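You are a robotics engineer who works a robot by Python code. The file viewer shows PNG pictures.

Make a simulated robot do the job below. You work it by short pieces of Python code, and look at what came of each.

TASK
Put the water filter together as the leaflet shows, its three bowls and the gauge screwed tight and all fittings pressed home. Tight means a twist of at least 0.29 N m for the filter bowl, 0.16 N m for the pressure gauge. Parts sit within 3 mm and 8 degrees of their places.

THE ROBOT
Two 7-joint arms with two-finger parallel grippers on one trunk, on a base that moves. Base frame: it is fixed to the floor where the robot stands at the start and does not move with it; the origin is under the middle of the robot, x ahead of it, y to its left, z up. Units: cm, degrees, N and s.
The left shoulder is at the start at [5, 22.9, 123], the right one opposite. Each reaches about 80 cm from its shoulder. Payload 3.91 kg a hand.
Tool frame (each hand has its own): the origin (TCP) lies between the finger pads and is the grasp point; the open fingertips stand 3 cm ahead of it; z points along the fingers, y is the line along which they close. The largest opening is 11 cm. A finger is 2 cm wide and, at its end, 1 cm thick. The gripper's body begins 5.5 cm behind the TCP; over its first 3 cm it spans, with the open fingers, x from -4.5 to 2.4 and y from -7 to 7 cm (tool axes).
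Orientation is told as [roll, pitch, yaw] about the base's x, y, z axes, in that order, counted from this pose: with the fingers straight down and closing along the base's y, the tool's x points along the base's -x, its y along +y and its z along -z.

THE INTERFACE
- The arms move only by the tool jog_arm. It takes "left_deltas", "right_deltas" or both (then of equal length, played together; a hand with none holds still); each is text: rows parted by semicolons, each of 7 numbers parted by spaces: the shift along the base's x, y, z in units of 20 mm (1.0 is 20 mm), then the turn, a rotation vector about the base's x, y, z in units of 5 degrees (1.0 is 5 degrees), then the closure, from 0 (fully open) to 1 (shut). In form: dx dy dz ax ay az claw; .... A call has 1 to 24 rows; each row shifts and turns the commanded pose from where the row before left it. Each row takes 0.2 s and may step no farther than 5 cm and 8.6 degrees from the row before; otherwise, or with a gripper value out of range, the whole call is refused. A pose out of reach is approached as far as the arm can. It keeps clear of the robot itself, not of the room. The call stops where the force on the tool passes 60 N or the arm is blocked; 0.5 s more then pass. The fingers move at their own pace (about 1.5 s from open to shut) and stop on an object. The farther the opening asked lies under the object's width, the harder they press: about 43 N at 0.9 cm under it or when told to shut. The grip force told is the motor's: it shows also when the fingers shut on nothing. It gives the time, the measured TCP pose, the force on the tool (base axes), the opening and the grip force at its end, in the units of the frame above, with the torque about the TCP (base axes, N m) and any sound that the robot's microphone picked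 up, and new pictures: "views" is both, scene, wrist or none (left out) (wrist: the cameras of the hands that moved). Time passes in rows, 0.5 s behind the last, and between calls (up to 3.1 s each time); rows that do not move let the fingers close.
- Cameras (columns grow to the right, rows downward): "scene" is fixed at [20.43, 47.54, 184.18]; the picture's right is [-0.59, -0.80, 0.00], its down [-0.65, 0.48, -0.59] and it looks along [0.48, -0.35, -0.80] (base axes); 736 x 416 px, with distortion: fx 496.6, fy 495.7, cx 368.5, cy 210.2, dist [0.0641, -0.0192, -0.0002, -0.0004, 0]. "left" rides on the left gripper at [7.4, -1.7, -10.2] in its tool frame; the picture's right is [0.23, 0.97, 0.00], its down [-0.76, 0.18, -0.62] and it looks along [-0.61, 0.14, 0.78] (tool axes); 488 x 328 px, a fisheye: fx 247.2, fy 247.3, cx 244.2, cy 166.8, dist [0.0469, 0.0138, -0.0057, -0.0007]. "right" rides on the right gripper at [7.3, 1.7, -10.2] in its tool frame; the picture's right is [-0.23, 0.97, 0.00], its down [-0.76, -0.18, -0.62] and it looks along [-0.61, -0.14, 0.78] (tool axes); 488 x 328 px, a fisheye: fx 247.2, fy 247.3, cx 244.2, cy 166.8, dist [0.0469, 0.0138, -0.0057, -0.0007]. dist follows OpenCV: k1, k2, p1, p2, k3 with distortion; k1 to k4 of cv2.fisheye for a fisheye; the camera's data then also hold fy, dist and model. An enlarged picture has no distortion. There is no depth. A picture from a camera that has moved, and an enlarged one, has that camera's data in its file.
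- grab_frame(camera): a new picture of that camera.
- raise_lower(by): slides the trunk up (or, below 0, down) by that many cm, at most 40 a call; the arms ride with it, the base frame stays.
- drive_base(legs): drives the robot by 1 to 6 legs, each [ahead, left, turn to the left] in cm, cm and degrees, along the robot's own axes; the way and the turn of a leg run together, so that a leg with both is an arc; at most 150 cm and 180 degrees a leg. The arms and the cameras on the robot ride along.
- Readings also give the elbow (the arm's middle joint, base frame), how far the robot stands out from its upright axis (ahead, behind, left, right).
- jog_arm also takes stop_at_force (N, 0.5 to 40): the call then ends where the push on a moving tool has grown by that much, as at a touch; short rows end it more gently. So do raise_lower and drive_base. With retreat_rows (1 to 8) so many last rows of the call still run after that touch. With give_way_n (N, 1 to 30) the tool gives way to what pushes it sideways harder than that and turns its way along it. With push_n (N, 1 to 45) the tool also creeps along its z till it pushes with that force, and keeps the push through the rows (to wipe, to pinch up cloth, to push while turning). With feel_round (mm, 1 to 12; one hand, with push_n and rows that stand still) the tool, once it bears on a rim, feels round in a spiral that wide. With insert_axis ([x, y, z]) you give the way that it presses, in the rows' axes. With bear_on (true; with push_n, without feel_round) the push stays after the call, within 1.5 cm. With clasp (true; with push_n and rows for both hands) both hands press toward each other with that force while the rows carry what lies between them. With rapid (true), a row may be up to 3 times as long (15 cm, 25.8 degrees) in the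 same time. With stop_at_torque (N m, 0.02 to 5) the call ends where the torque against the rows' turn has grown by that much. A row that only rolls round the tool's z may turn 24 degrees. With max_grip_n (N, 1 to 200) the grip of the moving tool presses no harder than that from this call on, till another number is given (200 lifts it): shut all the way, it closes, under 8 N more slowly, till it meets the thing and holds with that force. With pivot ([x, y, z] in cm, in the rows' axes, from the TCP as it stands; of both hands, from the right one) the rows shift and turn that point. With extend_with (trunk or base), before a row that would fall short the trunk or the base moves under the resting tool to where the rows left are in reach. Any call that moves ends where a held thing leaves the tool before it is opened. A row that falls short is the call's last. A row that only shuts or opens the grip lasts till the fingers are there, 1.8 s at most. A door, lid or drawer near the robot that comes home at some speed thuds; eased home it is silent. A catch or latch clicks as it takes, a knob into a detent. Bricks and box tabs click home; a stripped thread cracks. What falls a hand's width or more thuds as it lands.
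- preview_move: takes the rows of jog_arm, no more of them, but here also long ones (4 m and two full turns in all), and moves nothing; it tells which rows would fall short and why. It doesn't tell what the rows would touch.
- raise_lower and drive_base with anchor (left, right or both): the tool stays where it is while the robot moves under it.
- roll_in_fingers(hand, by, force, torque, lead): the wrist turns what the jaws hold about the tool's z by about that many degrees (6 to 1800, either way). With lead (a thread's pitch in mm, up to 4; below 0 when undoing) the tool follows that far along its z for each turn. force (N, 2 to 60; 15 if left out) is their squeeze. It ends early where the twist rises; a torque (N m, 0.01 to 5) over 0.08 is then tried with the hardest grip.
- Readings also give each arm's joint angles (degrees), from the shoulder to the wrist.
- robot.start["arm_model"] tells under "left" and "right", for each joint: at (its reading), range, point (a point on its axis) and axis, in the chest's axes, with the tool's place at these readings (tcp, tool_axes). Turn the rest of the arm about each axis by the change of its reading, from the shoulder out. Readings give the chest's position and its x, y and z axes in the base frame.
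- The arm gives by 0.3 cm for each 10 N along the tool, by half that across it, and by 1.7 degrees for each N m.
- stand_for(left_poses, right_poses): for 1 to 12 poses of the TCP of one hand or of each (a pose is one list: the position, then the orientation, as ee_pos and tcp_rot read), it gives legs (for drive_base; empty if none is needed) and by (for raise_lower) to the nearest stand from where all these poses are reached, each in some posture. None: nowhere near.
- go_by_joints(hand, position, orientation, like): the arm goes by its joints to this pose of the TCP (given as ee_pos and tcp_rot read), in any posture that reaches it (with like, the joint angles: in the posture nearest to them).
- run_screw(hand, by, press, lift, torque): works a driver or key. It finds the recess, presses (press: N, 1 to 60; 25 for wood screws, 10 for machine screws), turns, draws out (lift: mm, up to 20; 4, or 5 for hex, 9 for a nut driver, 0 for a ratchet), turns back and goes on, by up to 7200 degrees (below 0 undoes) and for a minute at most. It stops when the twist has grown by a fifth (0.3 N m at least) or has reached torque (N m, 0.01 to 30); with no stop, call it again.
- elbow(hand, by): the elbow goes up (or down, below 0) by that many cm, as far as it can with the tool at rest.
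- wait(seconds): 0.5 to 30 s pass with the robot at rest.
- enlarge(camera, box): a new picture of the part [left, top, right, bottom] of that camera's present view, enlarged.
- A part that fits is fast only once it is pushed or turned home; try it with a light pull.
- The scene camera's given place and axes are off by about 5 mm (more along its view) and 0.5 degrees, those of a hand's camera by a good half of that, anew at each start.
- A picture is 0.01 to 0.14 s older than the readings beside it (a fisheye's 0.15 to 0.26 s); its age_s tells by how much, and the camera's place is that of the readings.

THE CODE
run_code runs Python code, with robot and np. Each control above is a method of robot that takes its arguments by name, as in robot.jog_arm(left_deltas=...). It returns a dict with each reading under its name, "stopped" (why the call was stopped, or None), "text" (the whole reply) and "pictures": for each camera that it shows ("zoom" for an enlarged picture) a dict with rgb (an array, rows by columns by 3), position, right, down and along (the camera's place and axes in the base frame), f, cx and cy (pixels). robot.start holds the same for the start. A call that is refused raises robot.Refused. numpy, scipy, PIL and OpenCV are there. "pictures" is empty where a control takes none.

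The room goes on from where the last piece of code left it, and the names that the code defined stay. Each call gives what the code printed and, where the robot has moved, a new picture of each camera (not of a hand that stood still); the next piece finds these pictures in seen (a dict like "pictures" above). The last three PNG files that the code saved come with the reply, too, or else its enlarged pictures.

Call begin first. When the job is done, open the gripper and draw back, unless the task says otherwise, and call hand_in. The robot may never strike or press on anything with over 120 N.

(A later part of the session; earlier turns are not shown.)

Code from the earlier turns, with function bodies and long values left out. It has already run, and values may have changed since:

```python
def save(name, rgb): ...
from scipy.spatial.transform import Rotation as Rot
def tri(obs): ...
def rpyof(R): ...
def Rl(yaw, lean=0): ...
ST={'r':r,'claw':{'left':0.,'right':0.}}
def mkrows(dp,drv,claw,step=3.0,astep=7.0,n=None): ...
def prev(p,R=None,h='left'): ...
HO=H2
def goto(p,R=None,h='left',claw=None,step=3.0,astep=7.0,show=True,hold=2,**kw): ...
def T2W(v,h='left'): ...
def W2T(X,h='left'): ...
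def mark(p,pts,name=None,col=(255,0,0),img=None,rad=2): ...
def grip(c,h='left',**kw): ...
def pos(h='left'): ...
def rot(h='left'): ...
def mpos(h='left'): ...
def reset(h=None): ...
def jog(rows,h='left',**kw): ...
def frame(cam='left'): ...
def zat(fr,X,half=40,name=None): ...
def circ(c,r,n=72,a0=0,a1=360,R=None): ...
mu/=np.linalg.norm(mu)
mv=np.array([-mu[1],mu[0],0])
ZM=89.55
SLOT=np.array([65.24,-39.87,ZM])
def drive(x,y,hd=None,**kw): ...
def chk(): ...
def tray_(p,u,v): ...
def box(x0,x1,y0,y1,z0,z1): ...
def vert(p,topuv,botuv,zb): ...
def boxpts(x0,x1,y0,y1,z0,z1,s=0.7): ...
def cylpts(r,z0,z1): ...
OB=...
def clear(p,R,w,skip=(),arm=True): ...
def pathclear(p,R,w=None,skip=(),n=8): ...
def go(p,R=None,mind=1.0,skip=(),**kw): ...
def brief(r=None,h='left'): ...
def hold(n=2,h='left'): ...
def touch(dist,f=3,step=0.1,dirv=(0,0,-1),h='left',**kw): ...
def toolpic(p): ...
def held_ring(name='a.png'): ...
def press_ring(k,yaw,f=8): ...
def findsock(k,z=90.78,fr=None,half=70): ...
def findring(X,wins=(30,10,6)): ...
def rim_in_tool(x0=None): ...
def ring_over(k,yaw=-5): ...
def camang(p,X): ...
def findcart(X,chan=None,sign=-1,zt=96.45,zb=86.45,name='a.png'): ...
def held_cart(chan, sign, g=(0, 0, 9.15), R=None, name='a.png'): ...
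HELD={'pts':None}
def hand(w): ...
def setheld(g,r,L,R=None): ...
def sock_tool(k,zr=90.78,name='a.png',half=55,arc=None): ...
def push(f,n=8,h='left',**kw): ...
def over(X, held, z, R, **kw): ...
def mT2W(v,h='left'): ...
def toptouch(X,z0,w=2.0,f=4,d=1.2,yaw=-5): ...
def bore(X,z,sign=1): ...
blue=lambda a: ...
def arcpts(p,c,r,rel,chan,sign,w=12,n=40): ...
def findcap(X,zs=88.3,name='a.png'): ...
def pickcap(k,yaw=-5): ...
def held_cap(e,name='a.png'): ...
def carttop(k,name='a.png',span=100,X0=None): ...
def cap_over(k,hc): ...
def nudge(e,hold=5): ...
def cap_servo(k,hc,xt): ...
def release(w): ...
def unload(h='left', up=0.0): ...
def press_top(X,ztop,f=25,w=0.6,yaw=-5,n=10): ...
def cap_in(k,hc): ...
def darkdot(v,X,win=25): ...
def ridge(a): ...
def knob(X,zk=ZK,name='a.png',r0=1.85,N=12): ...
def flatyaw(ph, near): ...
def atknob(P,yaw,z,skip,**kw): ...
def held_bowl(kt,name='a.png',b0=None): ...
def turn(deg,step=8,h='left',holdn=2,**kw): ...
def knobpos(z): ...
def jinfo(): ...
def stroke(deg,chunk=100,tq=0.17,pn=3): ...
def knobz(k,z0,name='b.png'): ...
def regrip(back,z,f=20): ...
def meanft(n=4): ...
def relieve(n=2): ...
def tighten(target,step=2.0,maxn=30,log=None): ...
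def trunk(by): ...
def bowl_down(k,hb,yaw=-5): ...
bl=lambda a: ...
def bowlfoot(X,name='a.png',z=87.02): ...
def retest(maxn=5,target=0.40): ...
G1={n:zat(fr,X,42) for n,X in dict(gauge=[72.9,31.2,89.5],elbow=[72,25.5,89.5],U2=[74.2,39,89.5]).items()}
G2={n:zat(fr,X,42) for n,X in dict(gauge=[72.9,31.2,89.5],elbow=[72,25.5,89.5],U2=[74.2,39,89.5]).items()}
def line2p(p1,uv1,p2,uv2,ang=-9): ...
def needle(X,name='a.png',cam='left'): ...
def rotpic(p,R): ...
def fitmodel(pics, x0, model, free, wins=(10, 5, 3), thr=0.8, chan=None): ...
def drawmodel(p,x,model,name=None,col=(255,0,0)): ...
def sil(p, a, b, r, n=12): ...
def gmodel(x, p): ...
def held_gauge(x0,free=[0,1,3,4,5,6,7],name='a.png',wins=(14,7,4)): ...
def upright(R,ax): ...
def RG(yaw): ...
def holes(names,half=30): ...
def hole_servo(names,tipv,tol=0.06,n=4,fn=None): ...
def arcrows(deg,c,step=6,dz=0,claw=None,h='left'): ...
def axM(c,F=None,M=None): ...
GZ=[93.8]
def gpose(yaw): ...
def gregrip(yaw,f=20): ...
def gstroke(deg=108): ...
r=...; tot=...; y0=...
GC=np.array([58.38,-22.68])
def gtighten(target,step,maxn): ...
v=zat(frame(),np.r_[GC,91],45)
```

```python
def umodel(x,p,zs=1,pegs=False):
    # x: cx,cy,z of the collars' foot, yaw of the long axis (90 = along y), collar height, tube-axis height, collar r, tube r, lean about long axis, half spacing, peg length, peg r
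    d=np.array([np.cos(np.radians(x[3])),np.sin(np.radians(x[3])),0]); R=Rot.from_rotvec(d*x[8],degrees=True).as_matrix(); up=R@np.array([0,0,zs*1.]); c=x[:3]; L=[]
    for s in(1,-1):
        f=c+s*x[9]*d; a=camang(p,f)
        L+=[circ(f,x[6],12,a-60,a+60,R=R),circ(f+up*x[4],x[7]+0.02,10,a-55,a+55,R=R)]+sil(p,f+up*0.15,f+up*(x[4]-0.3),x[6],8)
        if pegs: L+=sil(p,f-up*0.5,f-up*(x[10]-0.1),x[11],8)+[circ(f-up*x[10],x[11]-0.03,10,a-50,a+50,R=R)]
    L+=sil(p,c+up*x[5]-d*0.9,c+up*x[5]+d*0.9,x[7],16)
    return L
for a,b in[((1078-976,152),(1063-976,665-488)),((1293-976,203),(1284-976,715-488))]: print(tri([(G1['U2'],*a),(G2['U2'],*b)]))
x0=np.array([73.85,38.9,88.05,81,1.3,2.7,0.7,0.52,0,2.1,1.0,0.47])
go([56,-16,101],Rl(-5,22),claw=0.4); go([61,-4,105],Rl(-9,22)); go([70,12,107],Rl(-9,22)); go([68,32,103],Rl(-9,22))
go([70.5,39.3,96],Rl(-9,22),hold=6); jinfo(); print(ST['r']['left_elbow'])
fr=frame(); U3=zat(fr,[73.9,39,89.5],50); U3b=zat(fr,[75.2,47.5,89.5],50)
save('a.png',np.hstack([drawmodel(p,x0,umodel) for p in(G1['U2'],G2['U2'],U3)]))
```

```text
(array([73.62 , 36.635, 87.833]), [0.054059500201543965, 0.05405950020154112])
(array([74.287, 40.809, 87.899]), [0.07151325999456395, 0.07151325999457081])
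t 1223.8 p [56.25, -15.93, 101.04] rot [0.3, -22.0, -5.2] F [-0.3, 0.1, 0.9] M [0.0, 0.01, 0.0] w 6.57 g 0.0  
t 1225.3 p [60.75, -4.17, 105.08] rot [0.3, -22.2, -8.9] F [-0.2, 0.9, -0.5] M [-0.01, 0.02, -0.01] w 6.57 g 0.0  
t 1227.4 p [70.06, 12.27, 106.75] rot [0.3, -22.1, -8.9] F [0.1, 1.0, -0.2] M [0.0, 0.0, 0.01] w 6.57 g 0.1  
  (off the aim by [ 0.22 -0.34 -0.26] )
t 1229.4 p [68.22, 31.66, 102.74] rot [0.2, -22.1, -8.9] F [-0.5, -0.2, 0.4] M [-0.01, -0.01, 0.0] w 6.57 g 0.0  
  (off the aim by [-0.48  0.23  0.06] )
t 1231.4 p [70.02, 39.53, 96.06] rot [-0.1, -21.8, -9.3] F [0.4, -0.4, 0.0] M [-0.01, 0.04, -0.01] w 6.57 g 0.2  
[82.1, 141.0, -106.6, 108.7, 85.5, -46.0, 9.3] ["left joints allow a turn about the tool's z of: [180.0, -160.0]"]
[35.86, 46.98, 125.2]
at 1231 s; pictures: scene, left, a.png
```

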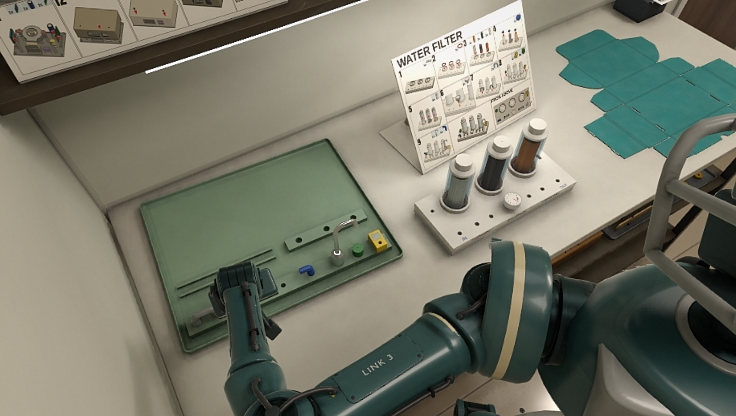

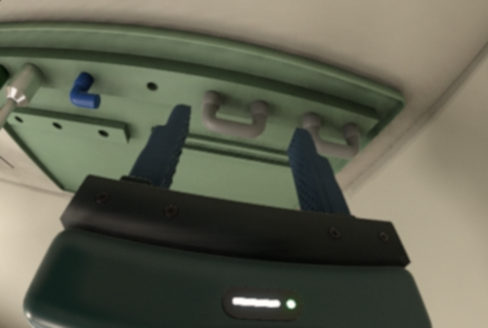

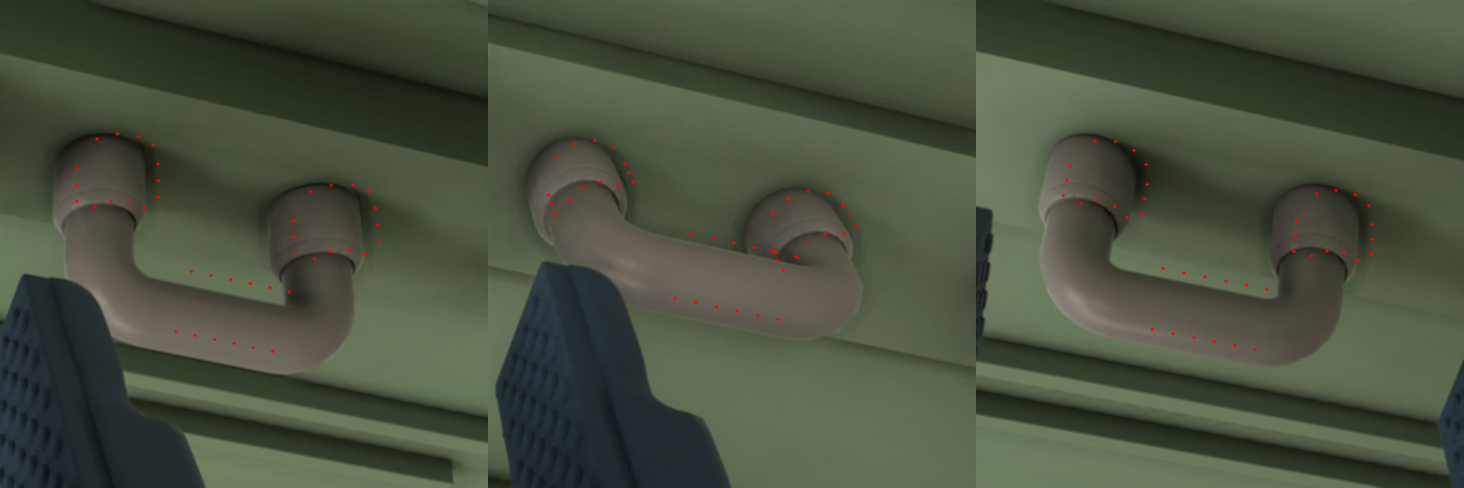

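```python
x0=np.array([73.92,38.65,88.0,81,1.3,2.95,0.78,0.55,0,2.1,1.0,0.47])
pics=[G1['U2'],G2['U2'],U3]
xu,q=fitmodel(pics,x0,umodel,[0,1,2,3,4,5,6,7,9],wins=(12,7,4)); print(xu,q)
x1=xu.copy(); x1[:2]+=8.5*np.array([np.cos(np.radians(81)),np.sin(np.radians(81))])
xu1,q=fitmodel([U3b],x1,umodel,[0,1],wins=(25,12,5)); print(xu1,q)
save('a.png',np.hstack([drawmodel(p,xu,umodel) for p in pics]+[drawmodel(U3b,xu1,umodel)]))
```

```text
[73.861 38.565 88.116 80.966  1.362  2.973  0.787  0.59   0.     2.073  1.     0.47 ] (0.9, 280)
[75.142 47.324 88.116 80.966  1.362  2.973  0.787  0.59   0.     2.073  1.     0.47 ] (0.93, 110)
at 1231 s; pictures: a.png
```

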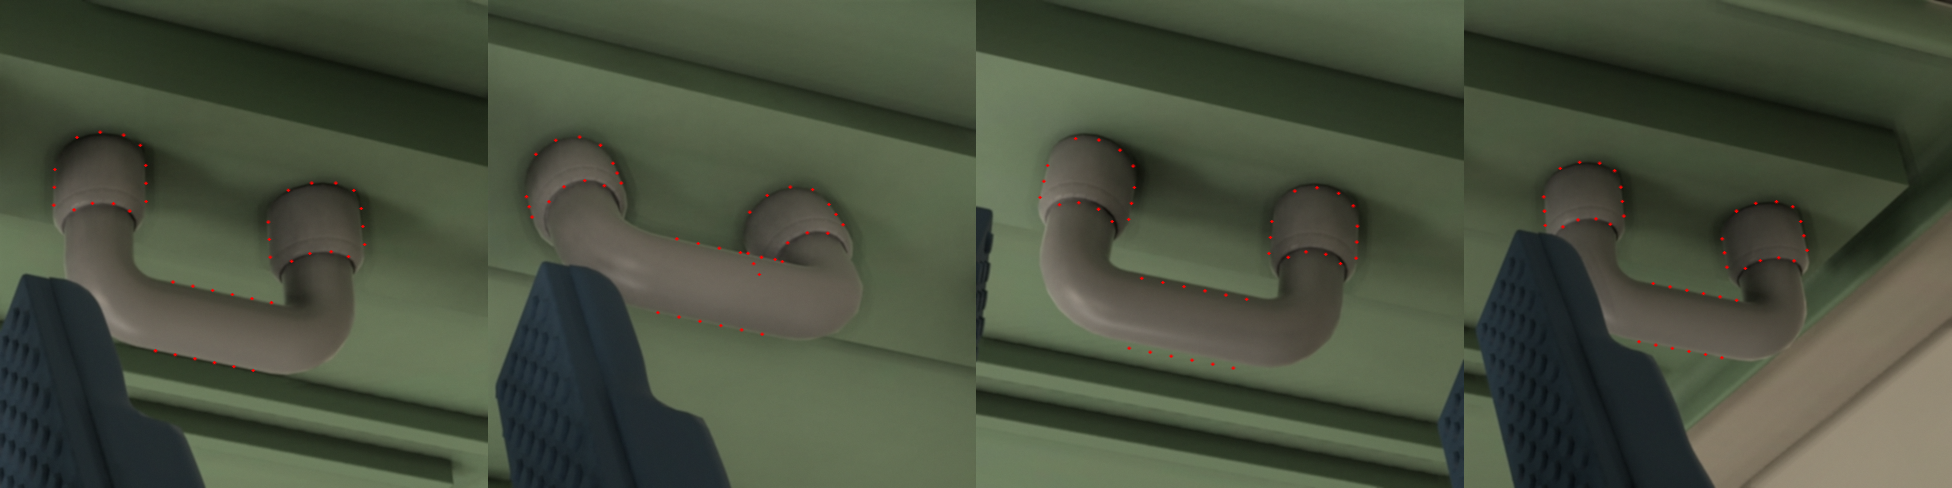

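```python
ZB=88.08; UP=np.array([0.45,0,3.0])
def findU(x,name='a.png',wins=(25,12,5),free=[0,1,3]):
    v=zat(frame(),x[:3]+[0,0,1.5],58); x2,q=fitmodel([v],x,umodel,[0,1],wins=wins); x2,q=fitmodel([v],x2,umodel,free,wins=(6,4)); print('link',x2[:4],q); drawmodel(v,x2,umodel,name)
    if q[0]<0.55: raise RuntimeError('link not found')
    return x2
def atU(x,key):
    x=x.copy(); x[2]=ZB; x[9]=2.09; R_=Rl(-9,22)
    T=lambda x:np.r_[x[:2],ZB+0.5]-R_@UP
    go(T(x)-4*R_[:,2],R_,claw=1-6.9/11,skip=('U1','U2'),hold=6,step=2)
    x=findU(x)
    go(T(x)+[0,0,0.5],R_,skip=('U1','U2'),hold=2,step=0.7,stop_at_force=4,mind=0.3)
    go(T(x),R_,skip=('U1','U2'),hold=6,step=0.3,stop_at_force=4,mind=0.3)
    for i in range(3):
        x=findU(x); e=np.r_[x[:2],ZB+0.5]-T2W(UP); print('err',e,W2T(np.r_[x[:2],ZB+0.5]))
        if np.linalg.norm(e[:2])>0.7: raise RuntimeError('moved')
        if abs(e[1])<0.08 and abs(e[0])<0.2: break
        nudge([e[0]*0.6,e[1]*0.8,0])
    return x
xu=atU(xu,'U2')
```

```text
t 1232.9 p [71.81, 38.94, 95.33] rot [-0.2, -22.0, -8.7] F [-0.7, 0.1, 0.4] M [0.01, -0.02, -0.02] w 6.88 g 0.0  
link [73.743 38.64  88.08  80.829] (0.79, 111)
t 1234.8 p [73.08, 38.8, 92.15] rot [-0.2, -22.0, -8.7] F [-0.3, 0.8, 0.5] M [0.03, 0.01, 0.01] w 6.88 g 0.0  
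t 1236.6 p [73.17, 38.68, 91.58] rot [-0.2, -22.0, -8.7] F [0.8, -0.3, -0.8] M [0.04, -0.02, -0.01] w 6.88 g 0.1  
link [73.656 38.617 88.08  80.708] (0.77, 108)
err [-0.134 -0.011 -0.04 ] [ 0.586 -0.032  2.988]
at 1237 s; pictures: scene, left, a.png
```

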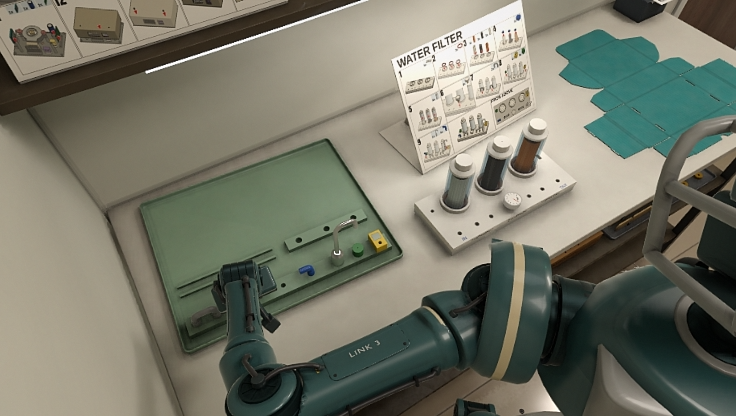

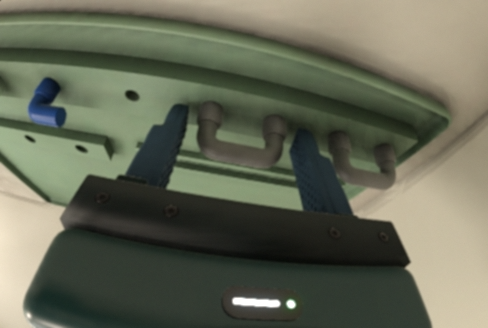

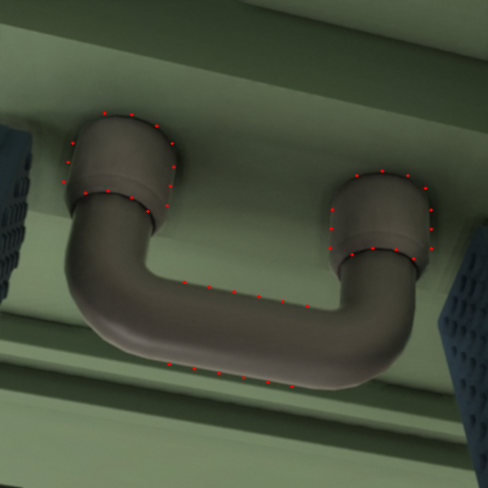

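```python
def liftout(f=30):
    grip(1.0,max_grip_n=f); hold(2); brief()
    r=goto(pos()+[0,0,1.8],None,step=0.2,hold=0,stop_at_force=7)
    if r['stopped']: raise RuntimeError('stuck')
    goto(pos()+[0,0,3],None,step=1,hold=4)
Rp=rot(); xh=xu.copy(); xh[:3]-=pos(); OB.pop('U2')
liftout()
def heldU(xh,free,name='a.png',wins=(12,6,4)):
    v=zat(frame(),T2W(Rp.T@(xh[:3]+[0,0,1.0])),62); tv=rotpic(toolpic(v),Rp.T); m=lambda x,p:umodel(x,p,pegs=True)
    x,q=fitmodel([tv],xh,m,free,wins=wins); print('link in hand',x,q); drawmodel(tv,x,m,name); return x
xh[10]=1.1
xh=heldU(xh,[0,1,3,8,10,11])
```

```text
t 1237.8 p [73.17, 38.66, 91.59] rot [0.2, -22.0, -9.0] F [0.4, 0.1, 0.1] M [0.0, 0.02, 0.01] w 5.66 g 25.7  
t 1238.3 p [73.17, 38.65, 91.59] rot [0.2, -22.0, -9.0] F [-0.4, 0.3, 0.0] M [0.0, 0.01, 0.01] w 5.66 g 25.7  
t 1240.6 p [73.42, 38.94, 93.54] rot [0.1, -22.0, -9.0] F [0.3, -0.1, 0.0] M [0.02, 0.0, 0.0] w 5.66 g 25.5  
t 1242.0 p [73.27, 38.68, 96.52] rot [0.2, -22.0, -8.9] F [-1.2, 0.5, 0.3] M [0.01, 0.01, 0.01] w 5.66 g 25.5  
link in hand [ 0.596 -0.087 -3.49  81.2    1.362  2.973  0.787  0.59  -0.787  2.09   1.227  0.477] (0.65, 159)
at 1242 s; pictures: scene, left, a.png
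```

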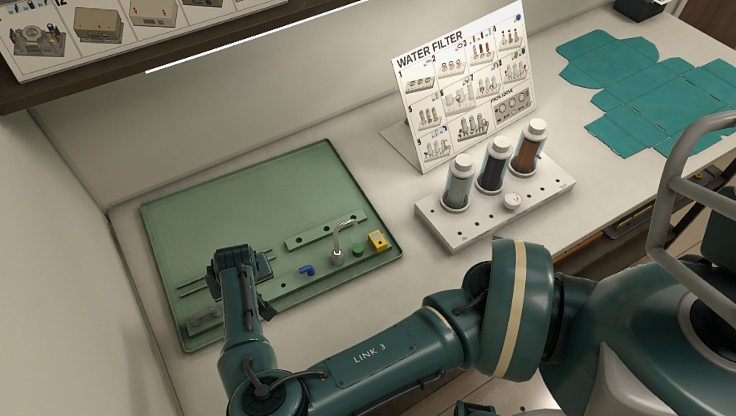

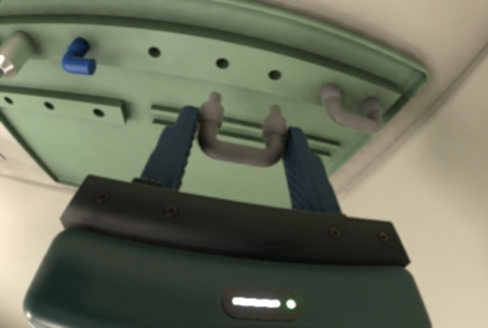

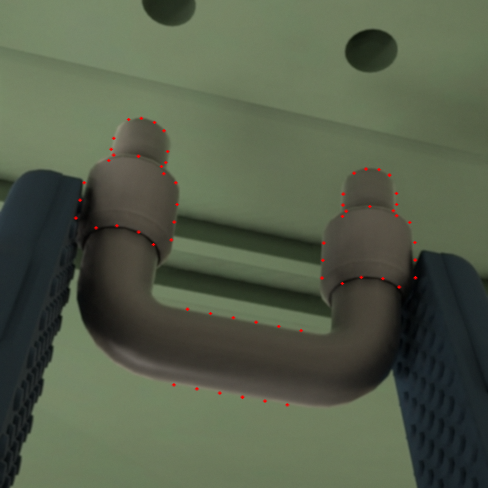

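```python
xh[9]=2.1
xh=heldU(xh,[0,1,2,3,8,10,11],wins=(8,5,3))
def Upts(x):
    d=np.array([np.cos(np.radians(x[3])),np.sin(np.radians(x[3])),0]); R=Rot.from_rotvec(d*x[8],degrees=True).as_matrix(); up=R@np.array([0,0,1.])
    return Rp.T@(x[:3]-up*(x[10]+0.15)),Rp.T@d,Rp.T@up
utip,ud,uup=Upts(xh); print(utip,ud,uup)
HELD['pts']=np.array([utip+ud*s+uup*h for s in np.linspace(-2.9,2.9,7) for h in np.linspace(0,4.9,6)])
def RU(ud,uup,yaw=None):
    # tool attitude that stands the link upright along the manifold's row
    A=np.c_[ud,np.cross(uup,ud),uup]; B=np.c_[-mu,np.cross([0,0,1.],-mu),[0,0,1.]]; return B@A.T
R_=RU(ud,uup); print(rpyof(R_))
go([68,32,105],Rl(-9,22)); go([70,10,107.5],R_); go([60,-5,104],R_); go([55,-15,101],R_)
Hc=np.r_[((HO['h5']+HO['h6'])/2)[:2],ZM+0.03]
go(Hc+[-1.3,0,5]-R_@utip,R_,hold=1); jinfo(); print(ST['r']['left_elbow'])
over(Hc-1.25*mv,utip,ZM+0.7,R_,step=1,hold=4)
touch(1.3,f=3,step=0.06); hold(4); print('tip z',mT2W(utip)[2],T2W(utip)[2])
v=zat(frame(),Hc,55); save('b.png',v['rgb'])
```

```text
link in hand [ 0.879 -0.091 -3.806 81.179  1.362  2.973  0.787  0.59   2.385  2.1    1.176  0.458] (0.88, 164)
[1.155 0.05  5.068] [ 0.002  1.    -0.001] [-0.413 -0.    -0.911]
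[ -0.027 -24.385  -5.156]
t 1243.6 p [68.04, 32.17, 105.0] rot [0.2, -22.0, -8.9] F [-0.5, -0.8, -0.3] M [0.02, -0.02, 0.03] w 5.66 g 25.9  
t 1245.7 p [70.06, 9.82, 107.46] rot [-0.3, -24.2, -5.3] F [0.0, -1.1, -0.7] M [-0.03, 0.0, 0.0] w 5.66 g 25.4  
t 1247.6 p [60.07, -4.8, 104.0] rot [-0.2, -24.2, -5.3] F [-0.2, 0.0, -0.1] M [-0.04, 0.01, -0.04] w 5.66 g 25.8  
t 1248.9 p [54.96, -15.02, 101.03] rot [-0.1, -24.2, -5.3] F [-0.6, 0.2, 0.6] M [-0.05, -0.02, 0.02] w 5.66 g 25.3  
t 1250.5 p [55.37, -30.28, 99.8] rot [-0.2, -24.6, -5.2] F [-0.9, -0.1, -1.5] M [-0.02, 0.01, -0.01] w 5.66 g 25.9  
[80.8, 17.7, -87.3, 85.7, 58.4, -98.3, 110.7] ["left joints allow a turn about the tool's z of: [290.0, -80.0]"]
[59.5, -1.67, 117.58]
t 1252.4 p [55.31, -30.44, 95.14] rot [-0.2, -24.6, -5.2] F [-0.2, -0.1, -0.1] M [-0.03, -0.01, -0.02] w 5.66 g 25.7  
t 1256.7 p [55.31, -30.53, 94.46] rot [-0.1, -24.6, -5.1] F [-0.4, -0.3, 1.3] M [0.0, 0.04, 0.02] w 5.66 g 26.0 STOP: stopped in row 19 (left hand): the force on the tool changed by as much as was asked; the commanded pose now lies on the row's line, as far along as t 
tip z 89.3714012904376 89.36904094849638
at 1258 s; pictures: scene, left, a.png, b.png
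```

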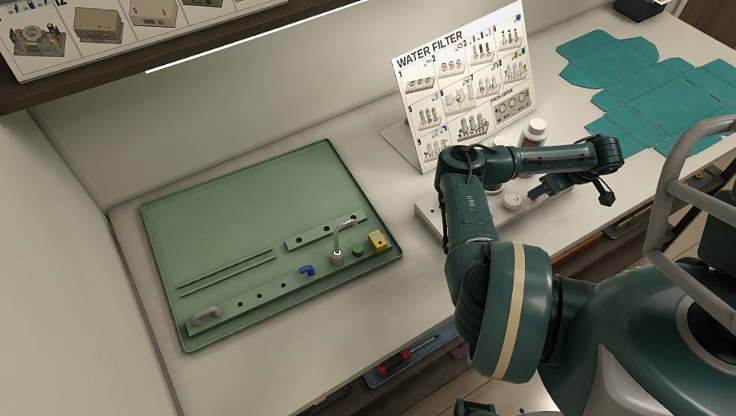

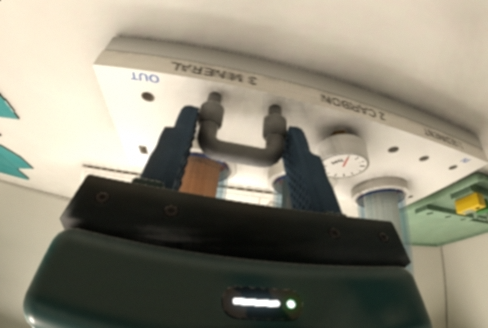

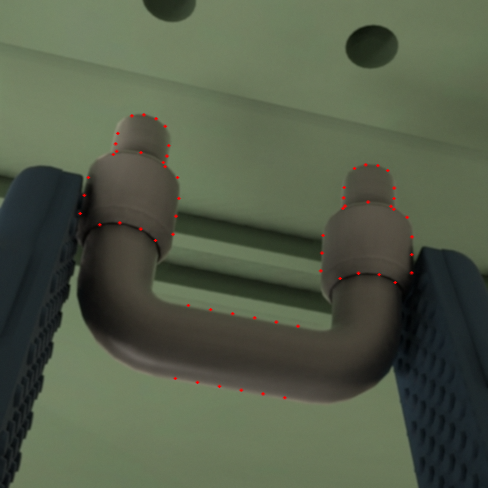

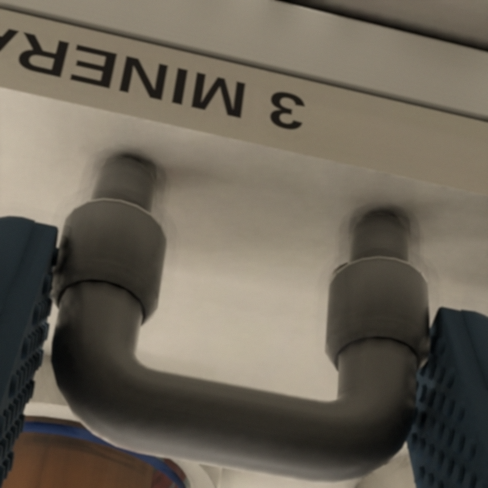

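```python
def touchfix(tipv,nidx):
    return T2W(tipv)[2]-(ZM+0.03)
dz=T2W(utip)[2]-(ZM+0.03); print(dz)
goto(pos()+[0,0,0.8],None,hold=3)
xh[2]-=dz; xh[0]+=dz*1.15; xh[8]=0
xh=heldU(xh,[0,1,3,8,9,10],wins=(10,6,3))
utip,ud,uup=Upts(xh); R_=RU(ud,uup); print(utip,rpyof(R_))
over(Hc,utip,ZM+0.75,R_,step=0.7,hold=6)
Hm=hole_servo(['h5','h6'],utip)
v=zat(frame(),Hc,55); mark(v,np.vstack([circ(np.r_[T2W(utip+s*2.1*ud)[:2],ZM+0.03],0.47,16) for s in(1,-1)]),'b.png',rad=1)
```

```text
-0.19919771177862344
t 1258.4 p [55.4, -30.43, 95.11] rot [-0.2, -24.7, -5.3] F [0.4, 0.0, 0.2] M [0.01, -0.03, -0.03] w 5.66 g 25.8  
link in hand [ 0.725 -0.096 -3.607 81.298  1.362  2.973  0.787  0.59  -0.049  2.086  1.257  0.458] (0.75, 156)
[1.199 0.021 4.923] [ -0.034 -21.951  -5.273]
t 1260.3 p [56.76, -30.51, 95.46] rot [0.1, -22.0, -5.2] F [0.3, -0.5, 0.0] M [0.01, 0.0, -0.03] w 5.66 g 25.4  
h5 [-0.04  -0.024] (0.97, 37); h6 [-0.041  0.026] (1.0, 35); 
err [-0.     0.015 -0.741]
at 1260 s; pictures: scene, left, a.png, b.png
```

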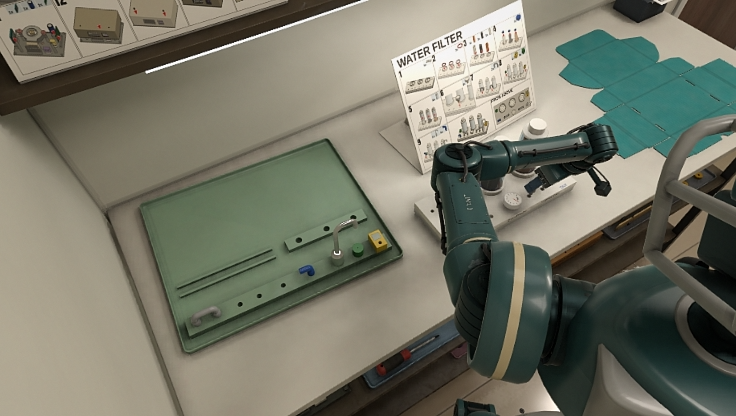

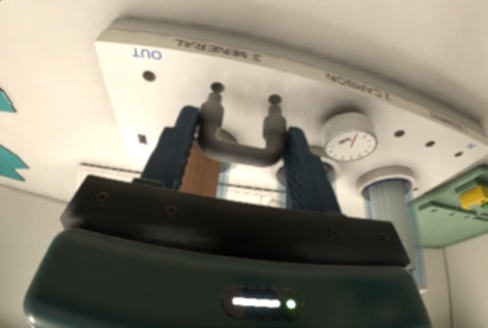

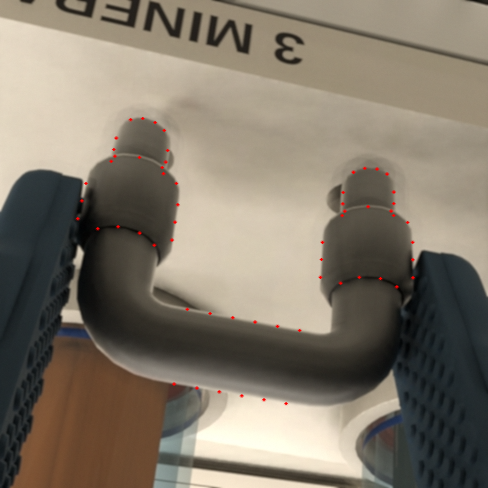

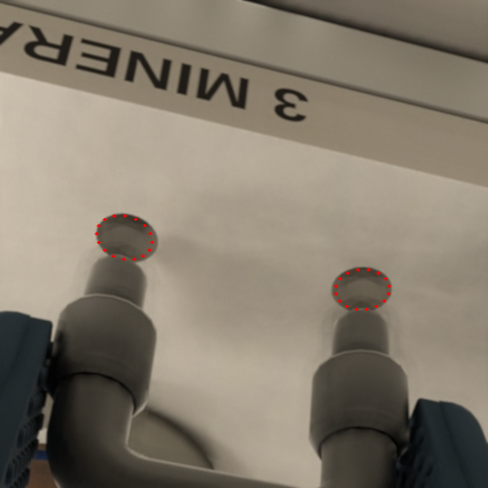

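```python
r=touch(2.4,f=5,step=0.1,max_grip_n=43); hold(3); brief(); print('tip z',mT2W(utip)[2])
v=zat(frame(),Hc+[0,0,1],55); save('b.png',v['rgb'])
```

```text
t 1265.6 p [56.89, -30.39, 93.08] rot [0.2, -22.1, -5.3] F [0.8, -0.2, -0.1] M [0.05, -0.05, 0.01] w 5.59 g 40.9 STOP: stopped in row 24 (left hand): the force on the tool changed by as much as was asked; the commanded pose now lies on the row's line, as far along as t ['heard: snap']
t 1266.3 p [56.88, -30.38, 93.08] rot [0.1, -22.1, -5.3] F [2.0, -1.5, 0.2] M [0.04, -0.08, -0.05] w 5.59 g 40.3  
tip z 88.0675135052133
at 1266 s; pictures: scene, left, b.png
```

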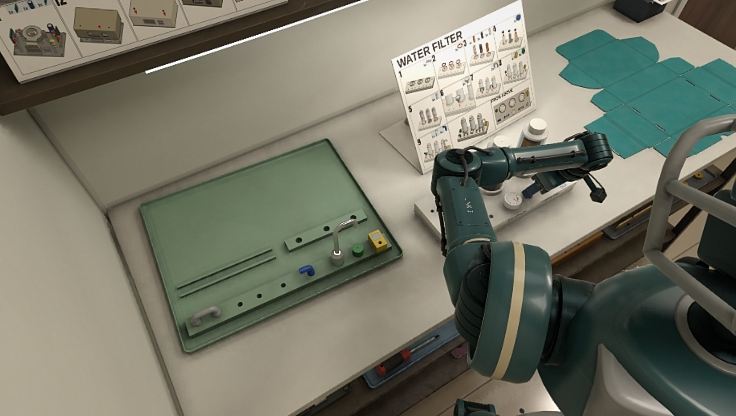

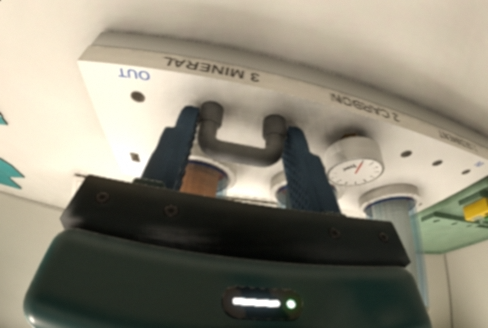

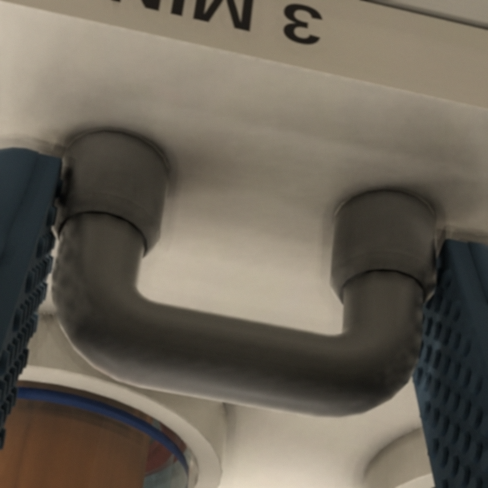

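```python
def presspull(f=15,pull=4):
    z0=mpos()[2]
    r=push(f,n=8,insert_axis=[0,0,-1]); z1=mpos()[2]
    unload(); hold(2)
    r=jog(mkrows([0,0,0.5],[0,0,0],1,step=0.06),stop_at_force=pull); brief(); z2=mpos()[2]
    print('z',z0,z1,z2,'held' if r['stopped'] and z2-z1<0.18 else 'NOT HELD')
    return bool(r['stopped']) and z2-z1<0.18
ok=presspull()
if ok:
    release(6.9); reset(); OB['Ua']=(57.6,-30.5,2.9,93.2)
    goto(pos()-5*rot()[:,2],None,step=1.2,hold=4)
    v=zat(frame(),Hc+[0,0,1],55); save('b.png',v['rgb'])
```

```text
t 1268.1 p [56.86, -30.39, 93.07] rot [0.1, -22.6, -5.3] F [2.5, 1.6, 14.5] M [0.27, -0.14, 0.01] w 5.56 g 39.6  
t 1271.9 p [56.88, -30.39, 93.07] rot [0.1, -22.2, -5.3] F [2.0, -1.7, -0.1] M [-0.06, -0.08, -0.02] w 5.56 g 39.1 STOP: stopped in row 4 (left hand): the force on the tool changed by as much as was asked; the commanded pose now lies on the row's line, as far along as th 
z 93.08 93.07 93.07 held
t 1272.6 p [56.82, -30.44, 93.28] rot [0.2, -21.6, -5.3] F [0.4, -0.8, -0.5] M [-0.01, 0.03, 0.01] w 6.85 g 0.1  
t 1274.8 p [54.74, -30.14, 97.88] rot [0.2, -21.6, -5.3] F [0.3, -0.1, 0.9] M [-0.03, 0.01, 0.01] w 6.85 g 0.1
at 1275 s; pictures: scene, left, b.png
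```

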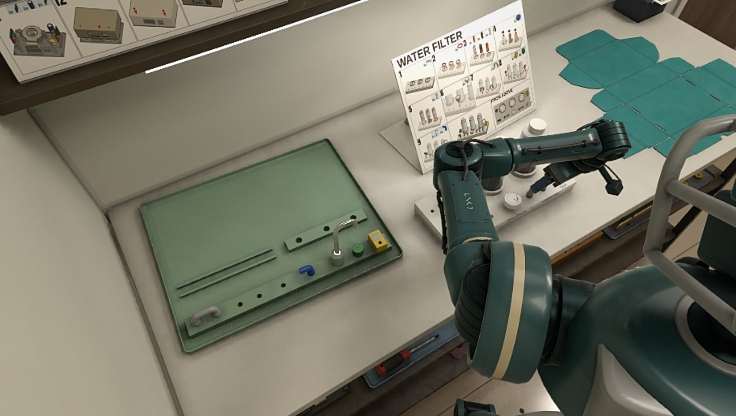

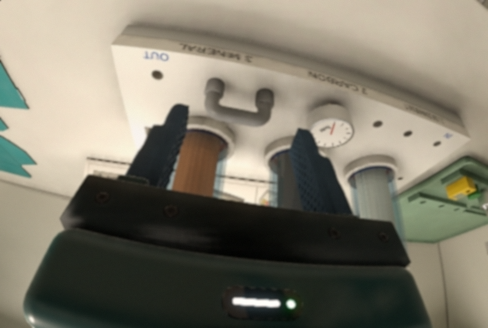

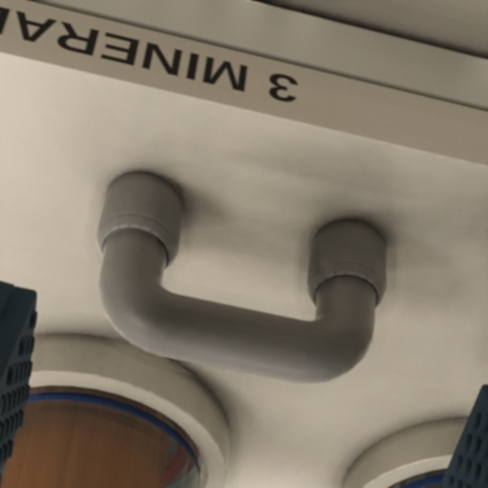

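```python
print(pos(), rpyof(rot()))
print(OB.keys())
print(xu1)
print(HO, SLOT, mu, mv)
```

```text
[ 54.868 -30.159  97.883] [  0.2 -21.6  -5.3]
dict_keys(['tap', 'tap2', 'tap3', 's0', 's1', 's2', 'c2', 'c1', 'c0', 'elbow', 'U1', 'green', 'yellow', 'gaugeM', 'Ua'])
[75.142 47.324 88.116 80.966  1.362  2.973  0.787  0.59   0.     2.073  1.     0.47 ]
{'IN': array([59.612, -7.72 , 89.511]), 'OUT': array([ 56.991, -37.526,  89.511]), 'g': array([ 58.299, -22.632,  89.511]), 'green': array([68.11 , -6.858, 89.511]), 'h2': array([ 59.174, -12.691,  89.511]), 'h3': array([ 58.805, -16.87 ,  89.511]), 'h5': array([ 57.794, -28.392,  89.511]), 'h6': array([ 57.428, -32.563,  89.511])} [ 65.24 -39.87  89.55] [-0.088 -0.996  0.   ] [ 0.996 -0.088  0.   ]
at 1275 s; pictures: none, as the robot has not moved
```

```python
go(np.array([55,-25,102.]),Rl(-5,22),skip=('Ua',))
go(np.array([55,-15,102.]),Rl(-5,22))
go(np.array([60,-5,104.]),Rl(-7,22))
go(np.array([70,10,107.5]),Rl(-9,22))
go(np.array([68,32,103.]),Rl(-9,22),hold=5)
print(OB['U1'])
```

```text
t 1276.1 p [54.97, -25.06, 102.04] rot [-0.2, -22.2, -4.7] F [0.6, 1.0, -0.8] M [0.0, 0.01, -0.02] w 6.85 g 0.1  
t 1277.7 p [55.12, -14.84, 102.15] rot [-0.2, -22.2, -4.7] F [-0.1, 0.2, 0.1] M [0.04, -0.02, -0.02] w 6.85 g 0.0  
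t 1279.2 p [60.12, -5.16, 103.81] rot [-0.2, -22.2, -6.7] F [0.0, -0.5, 0.1] M [0.01, -0.01, 0.0] w 6.85 g 0.0  
t 1281.2 p [70.07, 10.22, 107.45] rot [0.3, -22.3, -9.4] F [0.2, 0.6, -0.4] M [-0.01, 0.03, 0.01] w 6.85 g 0.1  
t 1283.8 p [67.94, 32.12, 102.98] rot [0.3, -22.2, -9.2] F [0.3, 0.5, 0.5] M [-0.01, 0.04, 0.01] w 6.85 g 0.0  
(75.5, 47.5, 2.8, 91.2)
at 1284 s; pictures: scene, left
```

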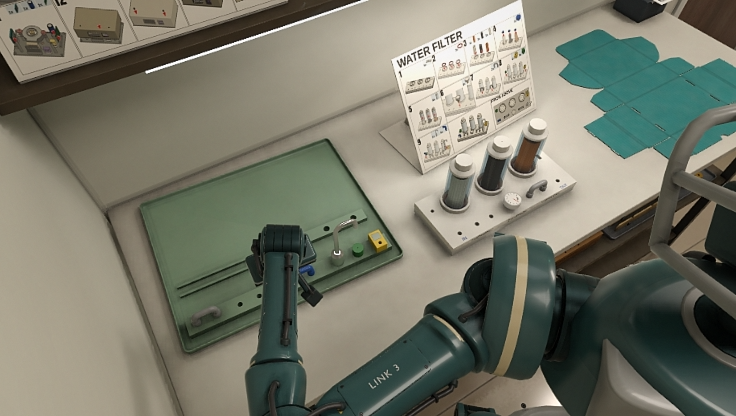

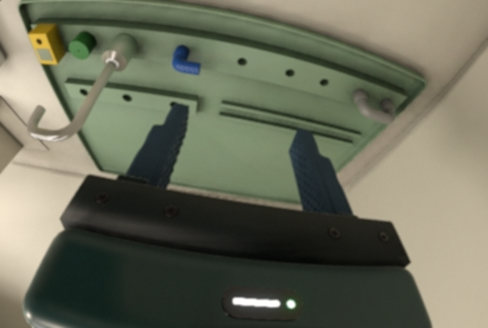

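```python
xu=atU(xu1,'U1'); print(xu)
```

```text
t 1287.1 p [72.89, 47.36, 95.16] rot [0.3, -22.2, -9.2] F [1.1, 0.9, 0.2] M [-0.02, 0.0, 0.03] w 6.85 g 0.2  
link [75.387 47.61  88.08  81.277] (0.83, 108)
t 1289.2 p [74.7, 47.73, 92.18] rot [-0.2, -21.9, -8.9] F [0.1, 0.8, -0.4] M [-0.01, 0.04, 0.01] w 6.85 g 0.0  
t 1291.0 p [74.7, 47.71, 91.54] rot [-0.2, -21.9, -8.9] F [-0.9, -0.2, 0.6] M [0.02, -0.01, 0.0] w 6.85 g 0.0  
link [75.137 47.619 88.08  81.152] (0.75, 101)
err [-0.239  0.012 -0.015] [ 0.677 -0.026  2.925]
link [75.02  47.626 88.08  81.23 ] (0.76, 98)
err [-0.24   0.012 -0.014] [ 0.676 -0.026  2.924]
link [75.23  47.588 88.08  80.916] (0.83, 110)
err [ 0.072 -0.036 -0.012] [ 0.383 -0.024  3.04 ]
[75.23  47.588 88.08  80.916  1.362  2.973  0.787  0.59   0.     2.09   1.     0.47 ]
at 1294 s; pictures: scene, left, a.png
```

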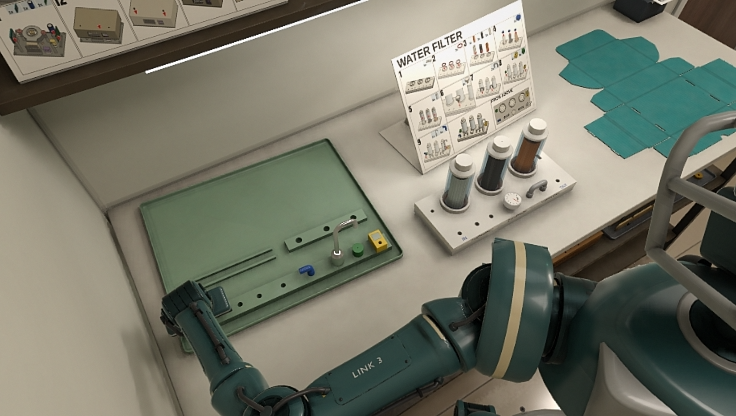

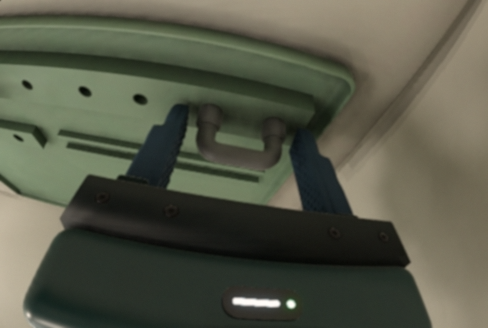

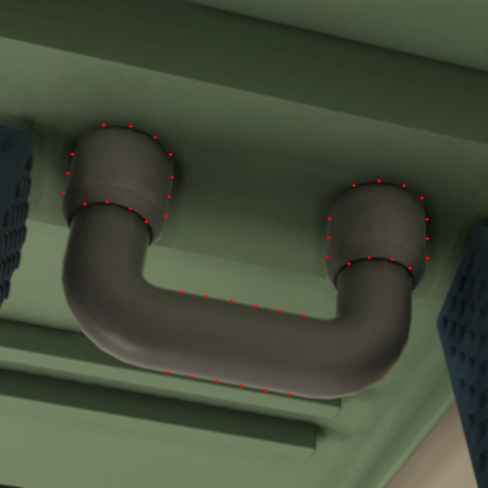

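```python
Rp=rot(); xh=xu.copy(); xh[:3]-=pos(); OB.pop('U1'); liftout()
xh[10]=1.25; xh[11]=0.46; xh[9]=2.086
xh0=xh.copy()
xh=heldU(xh,[0,1,3,8,10])
utip,ud,uup=Upts(xh); R_=RU(ud,uup); print(utip,ud,uup,rpyof(R_), xh0)
```

```text
t 1294.7 p [74.61, 47.71, 91.54] rot [-0.2, -21.9, -8.9] F [-0.8, 0.2, 1.1] M [-0.01, 0.0, 0.01] w 5.65 g 26.1  
t 1295.2 p [74.61, 47.71, 91.54] rot [-0.2, -21.9, -8.9] F [0.1, -0.8, -1.0] M [0.02, 0.02, -0.01] w 5.65 g 25.5  
t 1297.4 p [74.45, 47.81, 93.3] rot [-0.2, -21.9, -8.9] F [0.2, -0.1, -0.3] M [0.01, 0.0, 0.0] w 5.65 g 26.3  
t 1298.9 p [74.5, 47.74, 96.36] rot [-0.2, -21.9, -8.9] F [0.9, -0.5, -0.9] M [0.02, -0.02, 0.02] w 5.65 g 25.6  
link in hand [ 0.859 -0.105 -3.463 80.784  1.362  2.973  0.787  0.59  -2.347  2.086  1.31   0.46 ] (0.73, 158)
[0.982 0.037 4.91 ] [-0.004  1.     0.   ] [-0.336 -0.001 -0.942] [ -0.073 -19.611  -4.771] [ 0.767 -0.15  -3.463 80.916  1.362  2.973  0.787  0.59   0.     2.086  1.25   0.46 ]
at 1299 s; pictures: scene, left, a.png
```

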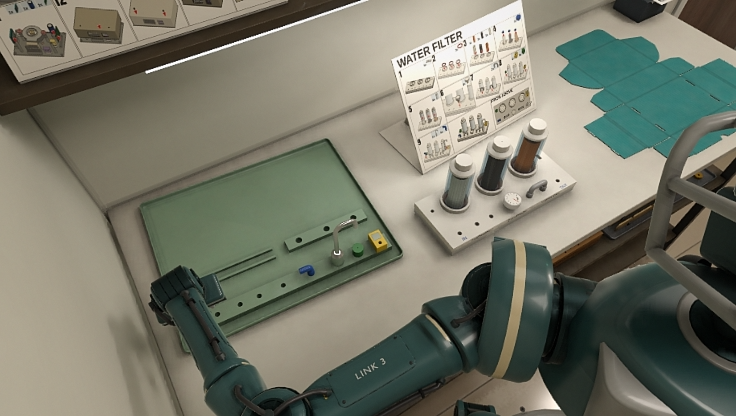

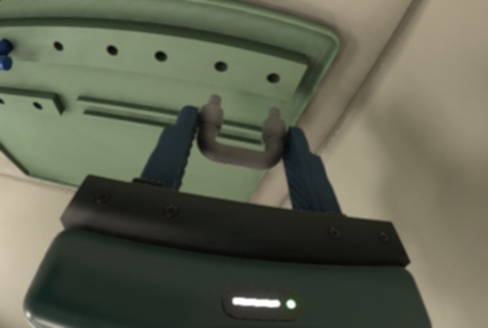

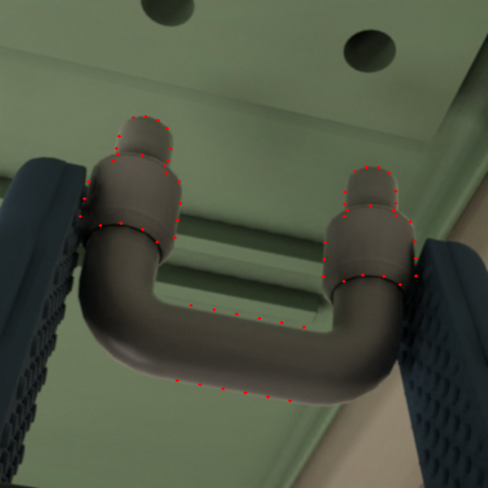

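```python
xa=heldU(xh0,[0,1,3,10],name='b.png'); print(Upts(xa)[0])
xb=xh0.copy(); xb[2]-=0.08; xb=heldU(xb,[0,1,3,8,10],name='a.png'); print(Upts(xb)[0])
xc=heldU(xh,[0,1,2,3,8,10],name='c.png'); print(Upts(xc)[0])
```

```text
link in hand [ 0.802 -0.098 -3.463 80.87   1.362  2.973  0.787  0.59   0.     2.086  1.212  0.46 ] (0.72, 156)
[1.055 0.035 4.777]
link in hand [ 0.918 -0.113 -3.543 80.852  1.362  2.973  0.787  0.59  -1.373  2.086  1.276  0.46 ] (0.82, 157)
[0.969 0.038 4.966]
link in hand [ 0.977 -0.109 -3.64  80.922  1.362  2.973  0.787  0.59   0.795  2.086  1.2    0.46 ] (0.78, 161)
[0.972 0.052 4.988]
at 1299 s; pictures: b.png, a.png, c.png
```

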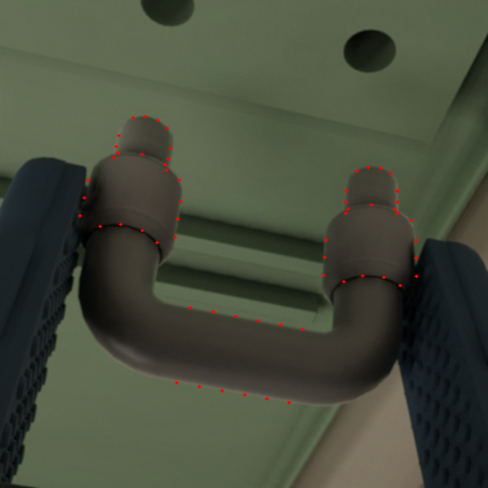

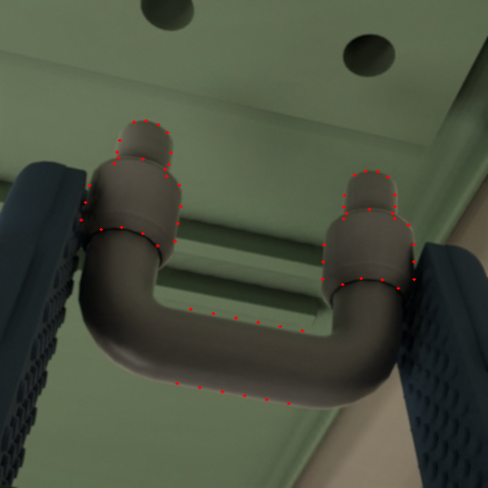

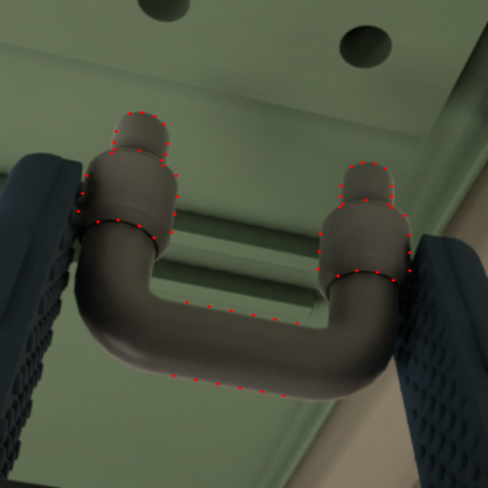

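```python
xh=(xb+xc)/2; utip,ud,uup=Upts(xh); R_=RU(ud,uup); print(utip,rpyof(R_))
HELD['pts']=np.array([utip+s*2.09*ud+t*uup for s in(-1,1) for t in (0,1.5,3,4.5)])
go(np.array([68,32,104.]),Rl(-9,22))
go(np.array([70,10,107.5]),Rl(-9,22))
go(np.array([60,-5,104.]),Rl(-7,22))
Hc=(HO['h2']+HO['h3'])/2
p_=np.r_[Hc[:2],ZM+0.75]-R_@utip
print(p_,clear(p_,R_,5.65),clear(p_-[0,0,2.1],R_,6.9),prev(p_+[0,0,4],R_))
go(p_+[0,0,4],R_,hold=4)
```

```text
[0.971 0.045 4.977] [ -0.083 -21.669  -4.87 ]
t 1300.9 p [67.88, 32.08, 103.97] rot [0.0, -22.1, -9.0] F [-0.4, -0.1, -0.4] M [-0.03, 0.03, -0.02] w 5.65 g 25.6  
t 1303.0 p [69.86, 10.16, 107.27] rot [0.0, -22.1, -8.9] F [0.2, -0.2, -0.2] M [0.02, 0.03, 0.03] w 5.65 g 25.4  
t 1305.0 p [60.12, -4.85, 103.97] rot [-0.2, -22.0, -7.1] F [0.2, 0.7, 0.5] M [-0.03, -0.02, -0.01] w 5.65 g 26.8  
[ 58.055 -14.739  95.284] [('fing-gaugeM', 2.1), ('fing-s0', 3.4), ('motor-c0', 3.6)] [('fing-gaugeM', 1.1), ('fing-s0', 3.2), ('motor-c0', 3.6)] every row is in reach
t 1306.6 p [57.95, -14.93, 99.48] rot [0.1, -21.6, -5.2] F [-0.7, 0.2, -0.3] M [-0.01, -0.02, 0.01] w 5.65 g 25.9
at 1307 s; pictures: scene, left
```

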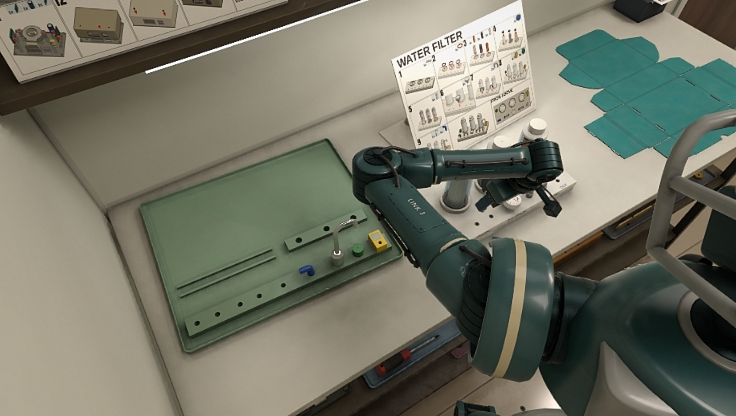

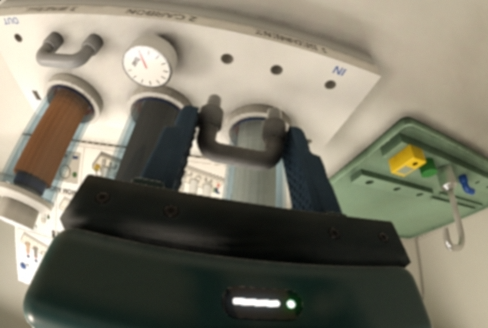

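```python
over(Hc,utip,ZM+0.75,R_,hold=6,step=1,stop_at_force=4)
Hm=hole_servo(['h2','h3'],utip)
fr=frame(); v=zat(fr,Hm+[0,0,0.8],50)
xw=heldU(xh,[0,1,3],name='a.png'); print(Upts(xw)[0],utip)
print(rpyof(rot()),rpyof(R_))
```

```text
t 1309.6 p [58.31, -14.82, 95.39] rot [0.1, -21.6, -5.2] F [-0.3, -1.0, -0.6] M [0.01, 0.01, 0.01] w 5.65 g 25.5  
h2 [-0.062  0.084] (0.97, 40); h3 [-0.047  0.121] (1.0, 40); 
err [-0.137  0.14  -0.769]
h2 [-0.004  0.06 ] (0.92, 39); h3 [0.007 0.094] (0.94, 35); 
err [ 0.028  0.02  -0.777]
link in hand [ 0.964 -0.111 -3.591 81.418  1.362  2.973  0.787  0.59  -0.289  2.086  1.238  0.46 ] (0.59, 161)
[0.956 0.048 4.983] [0.971 0.045 4.977]
[ -0.015 -21.643  -4.994] [ -0.083 -21.669  -4.87 ]
at 1311 s; pictures: scene, left, a.png
```

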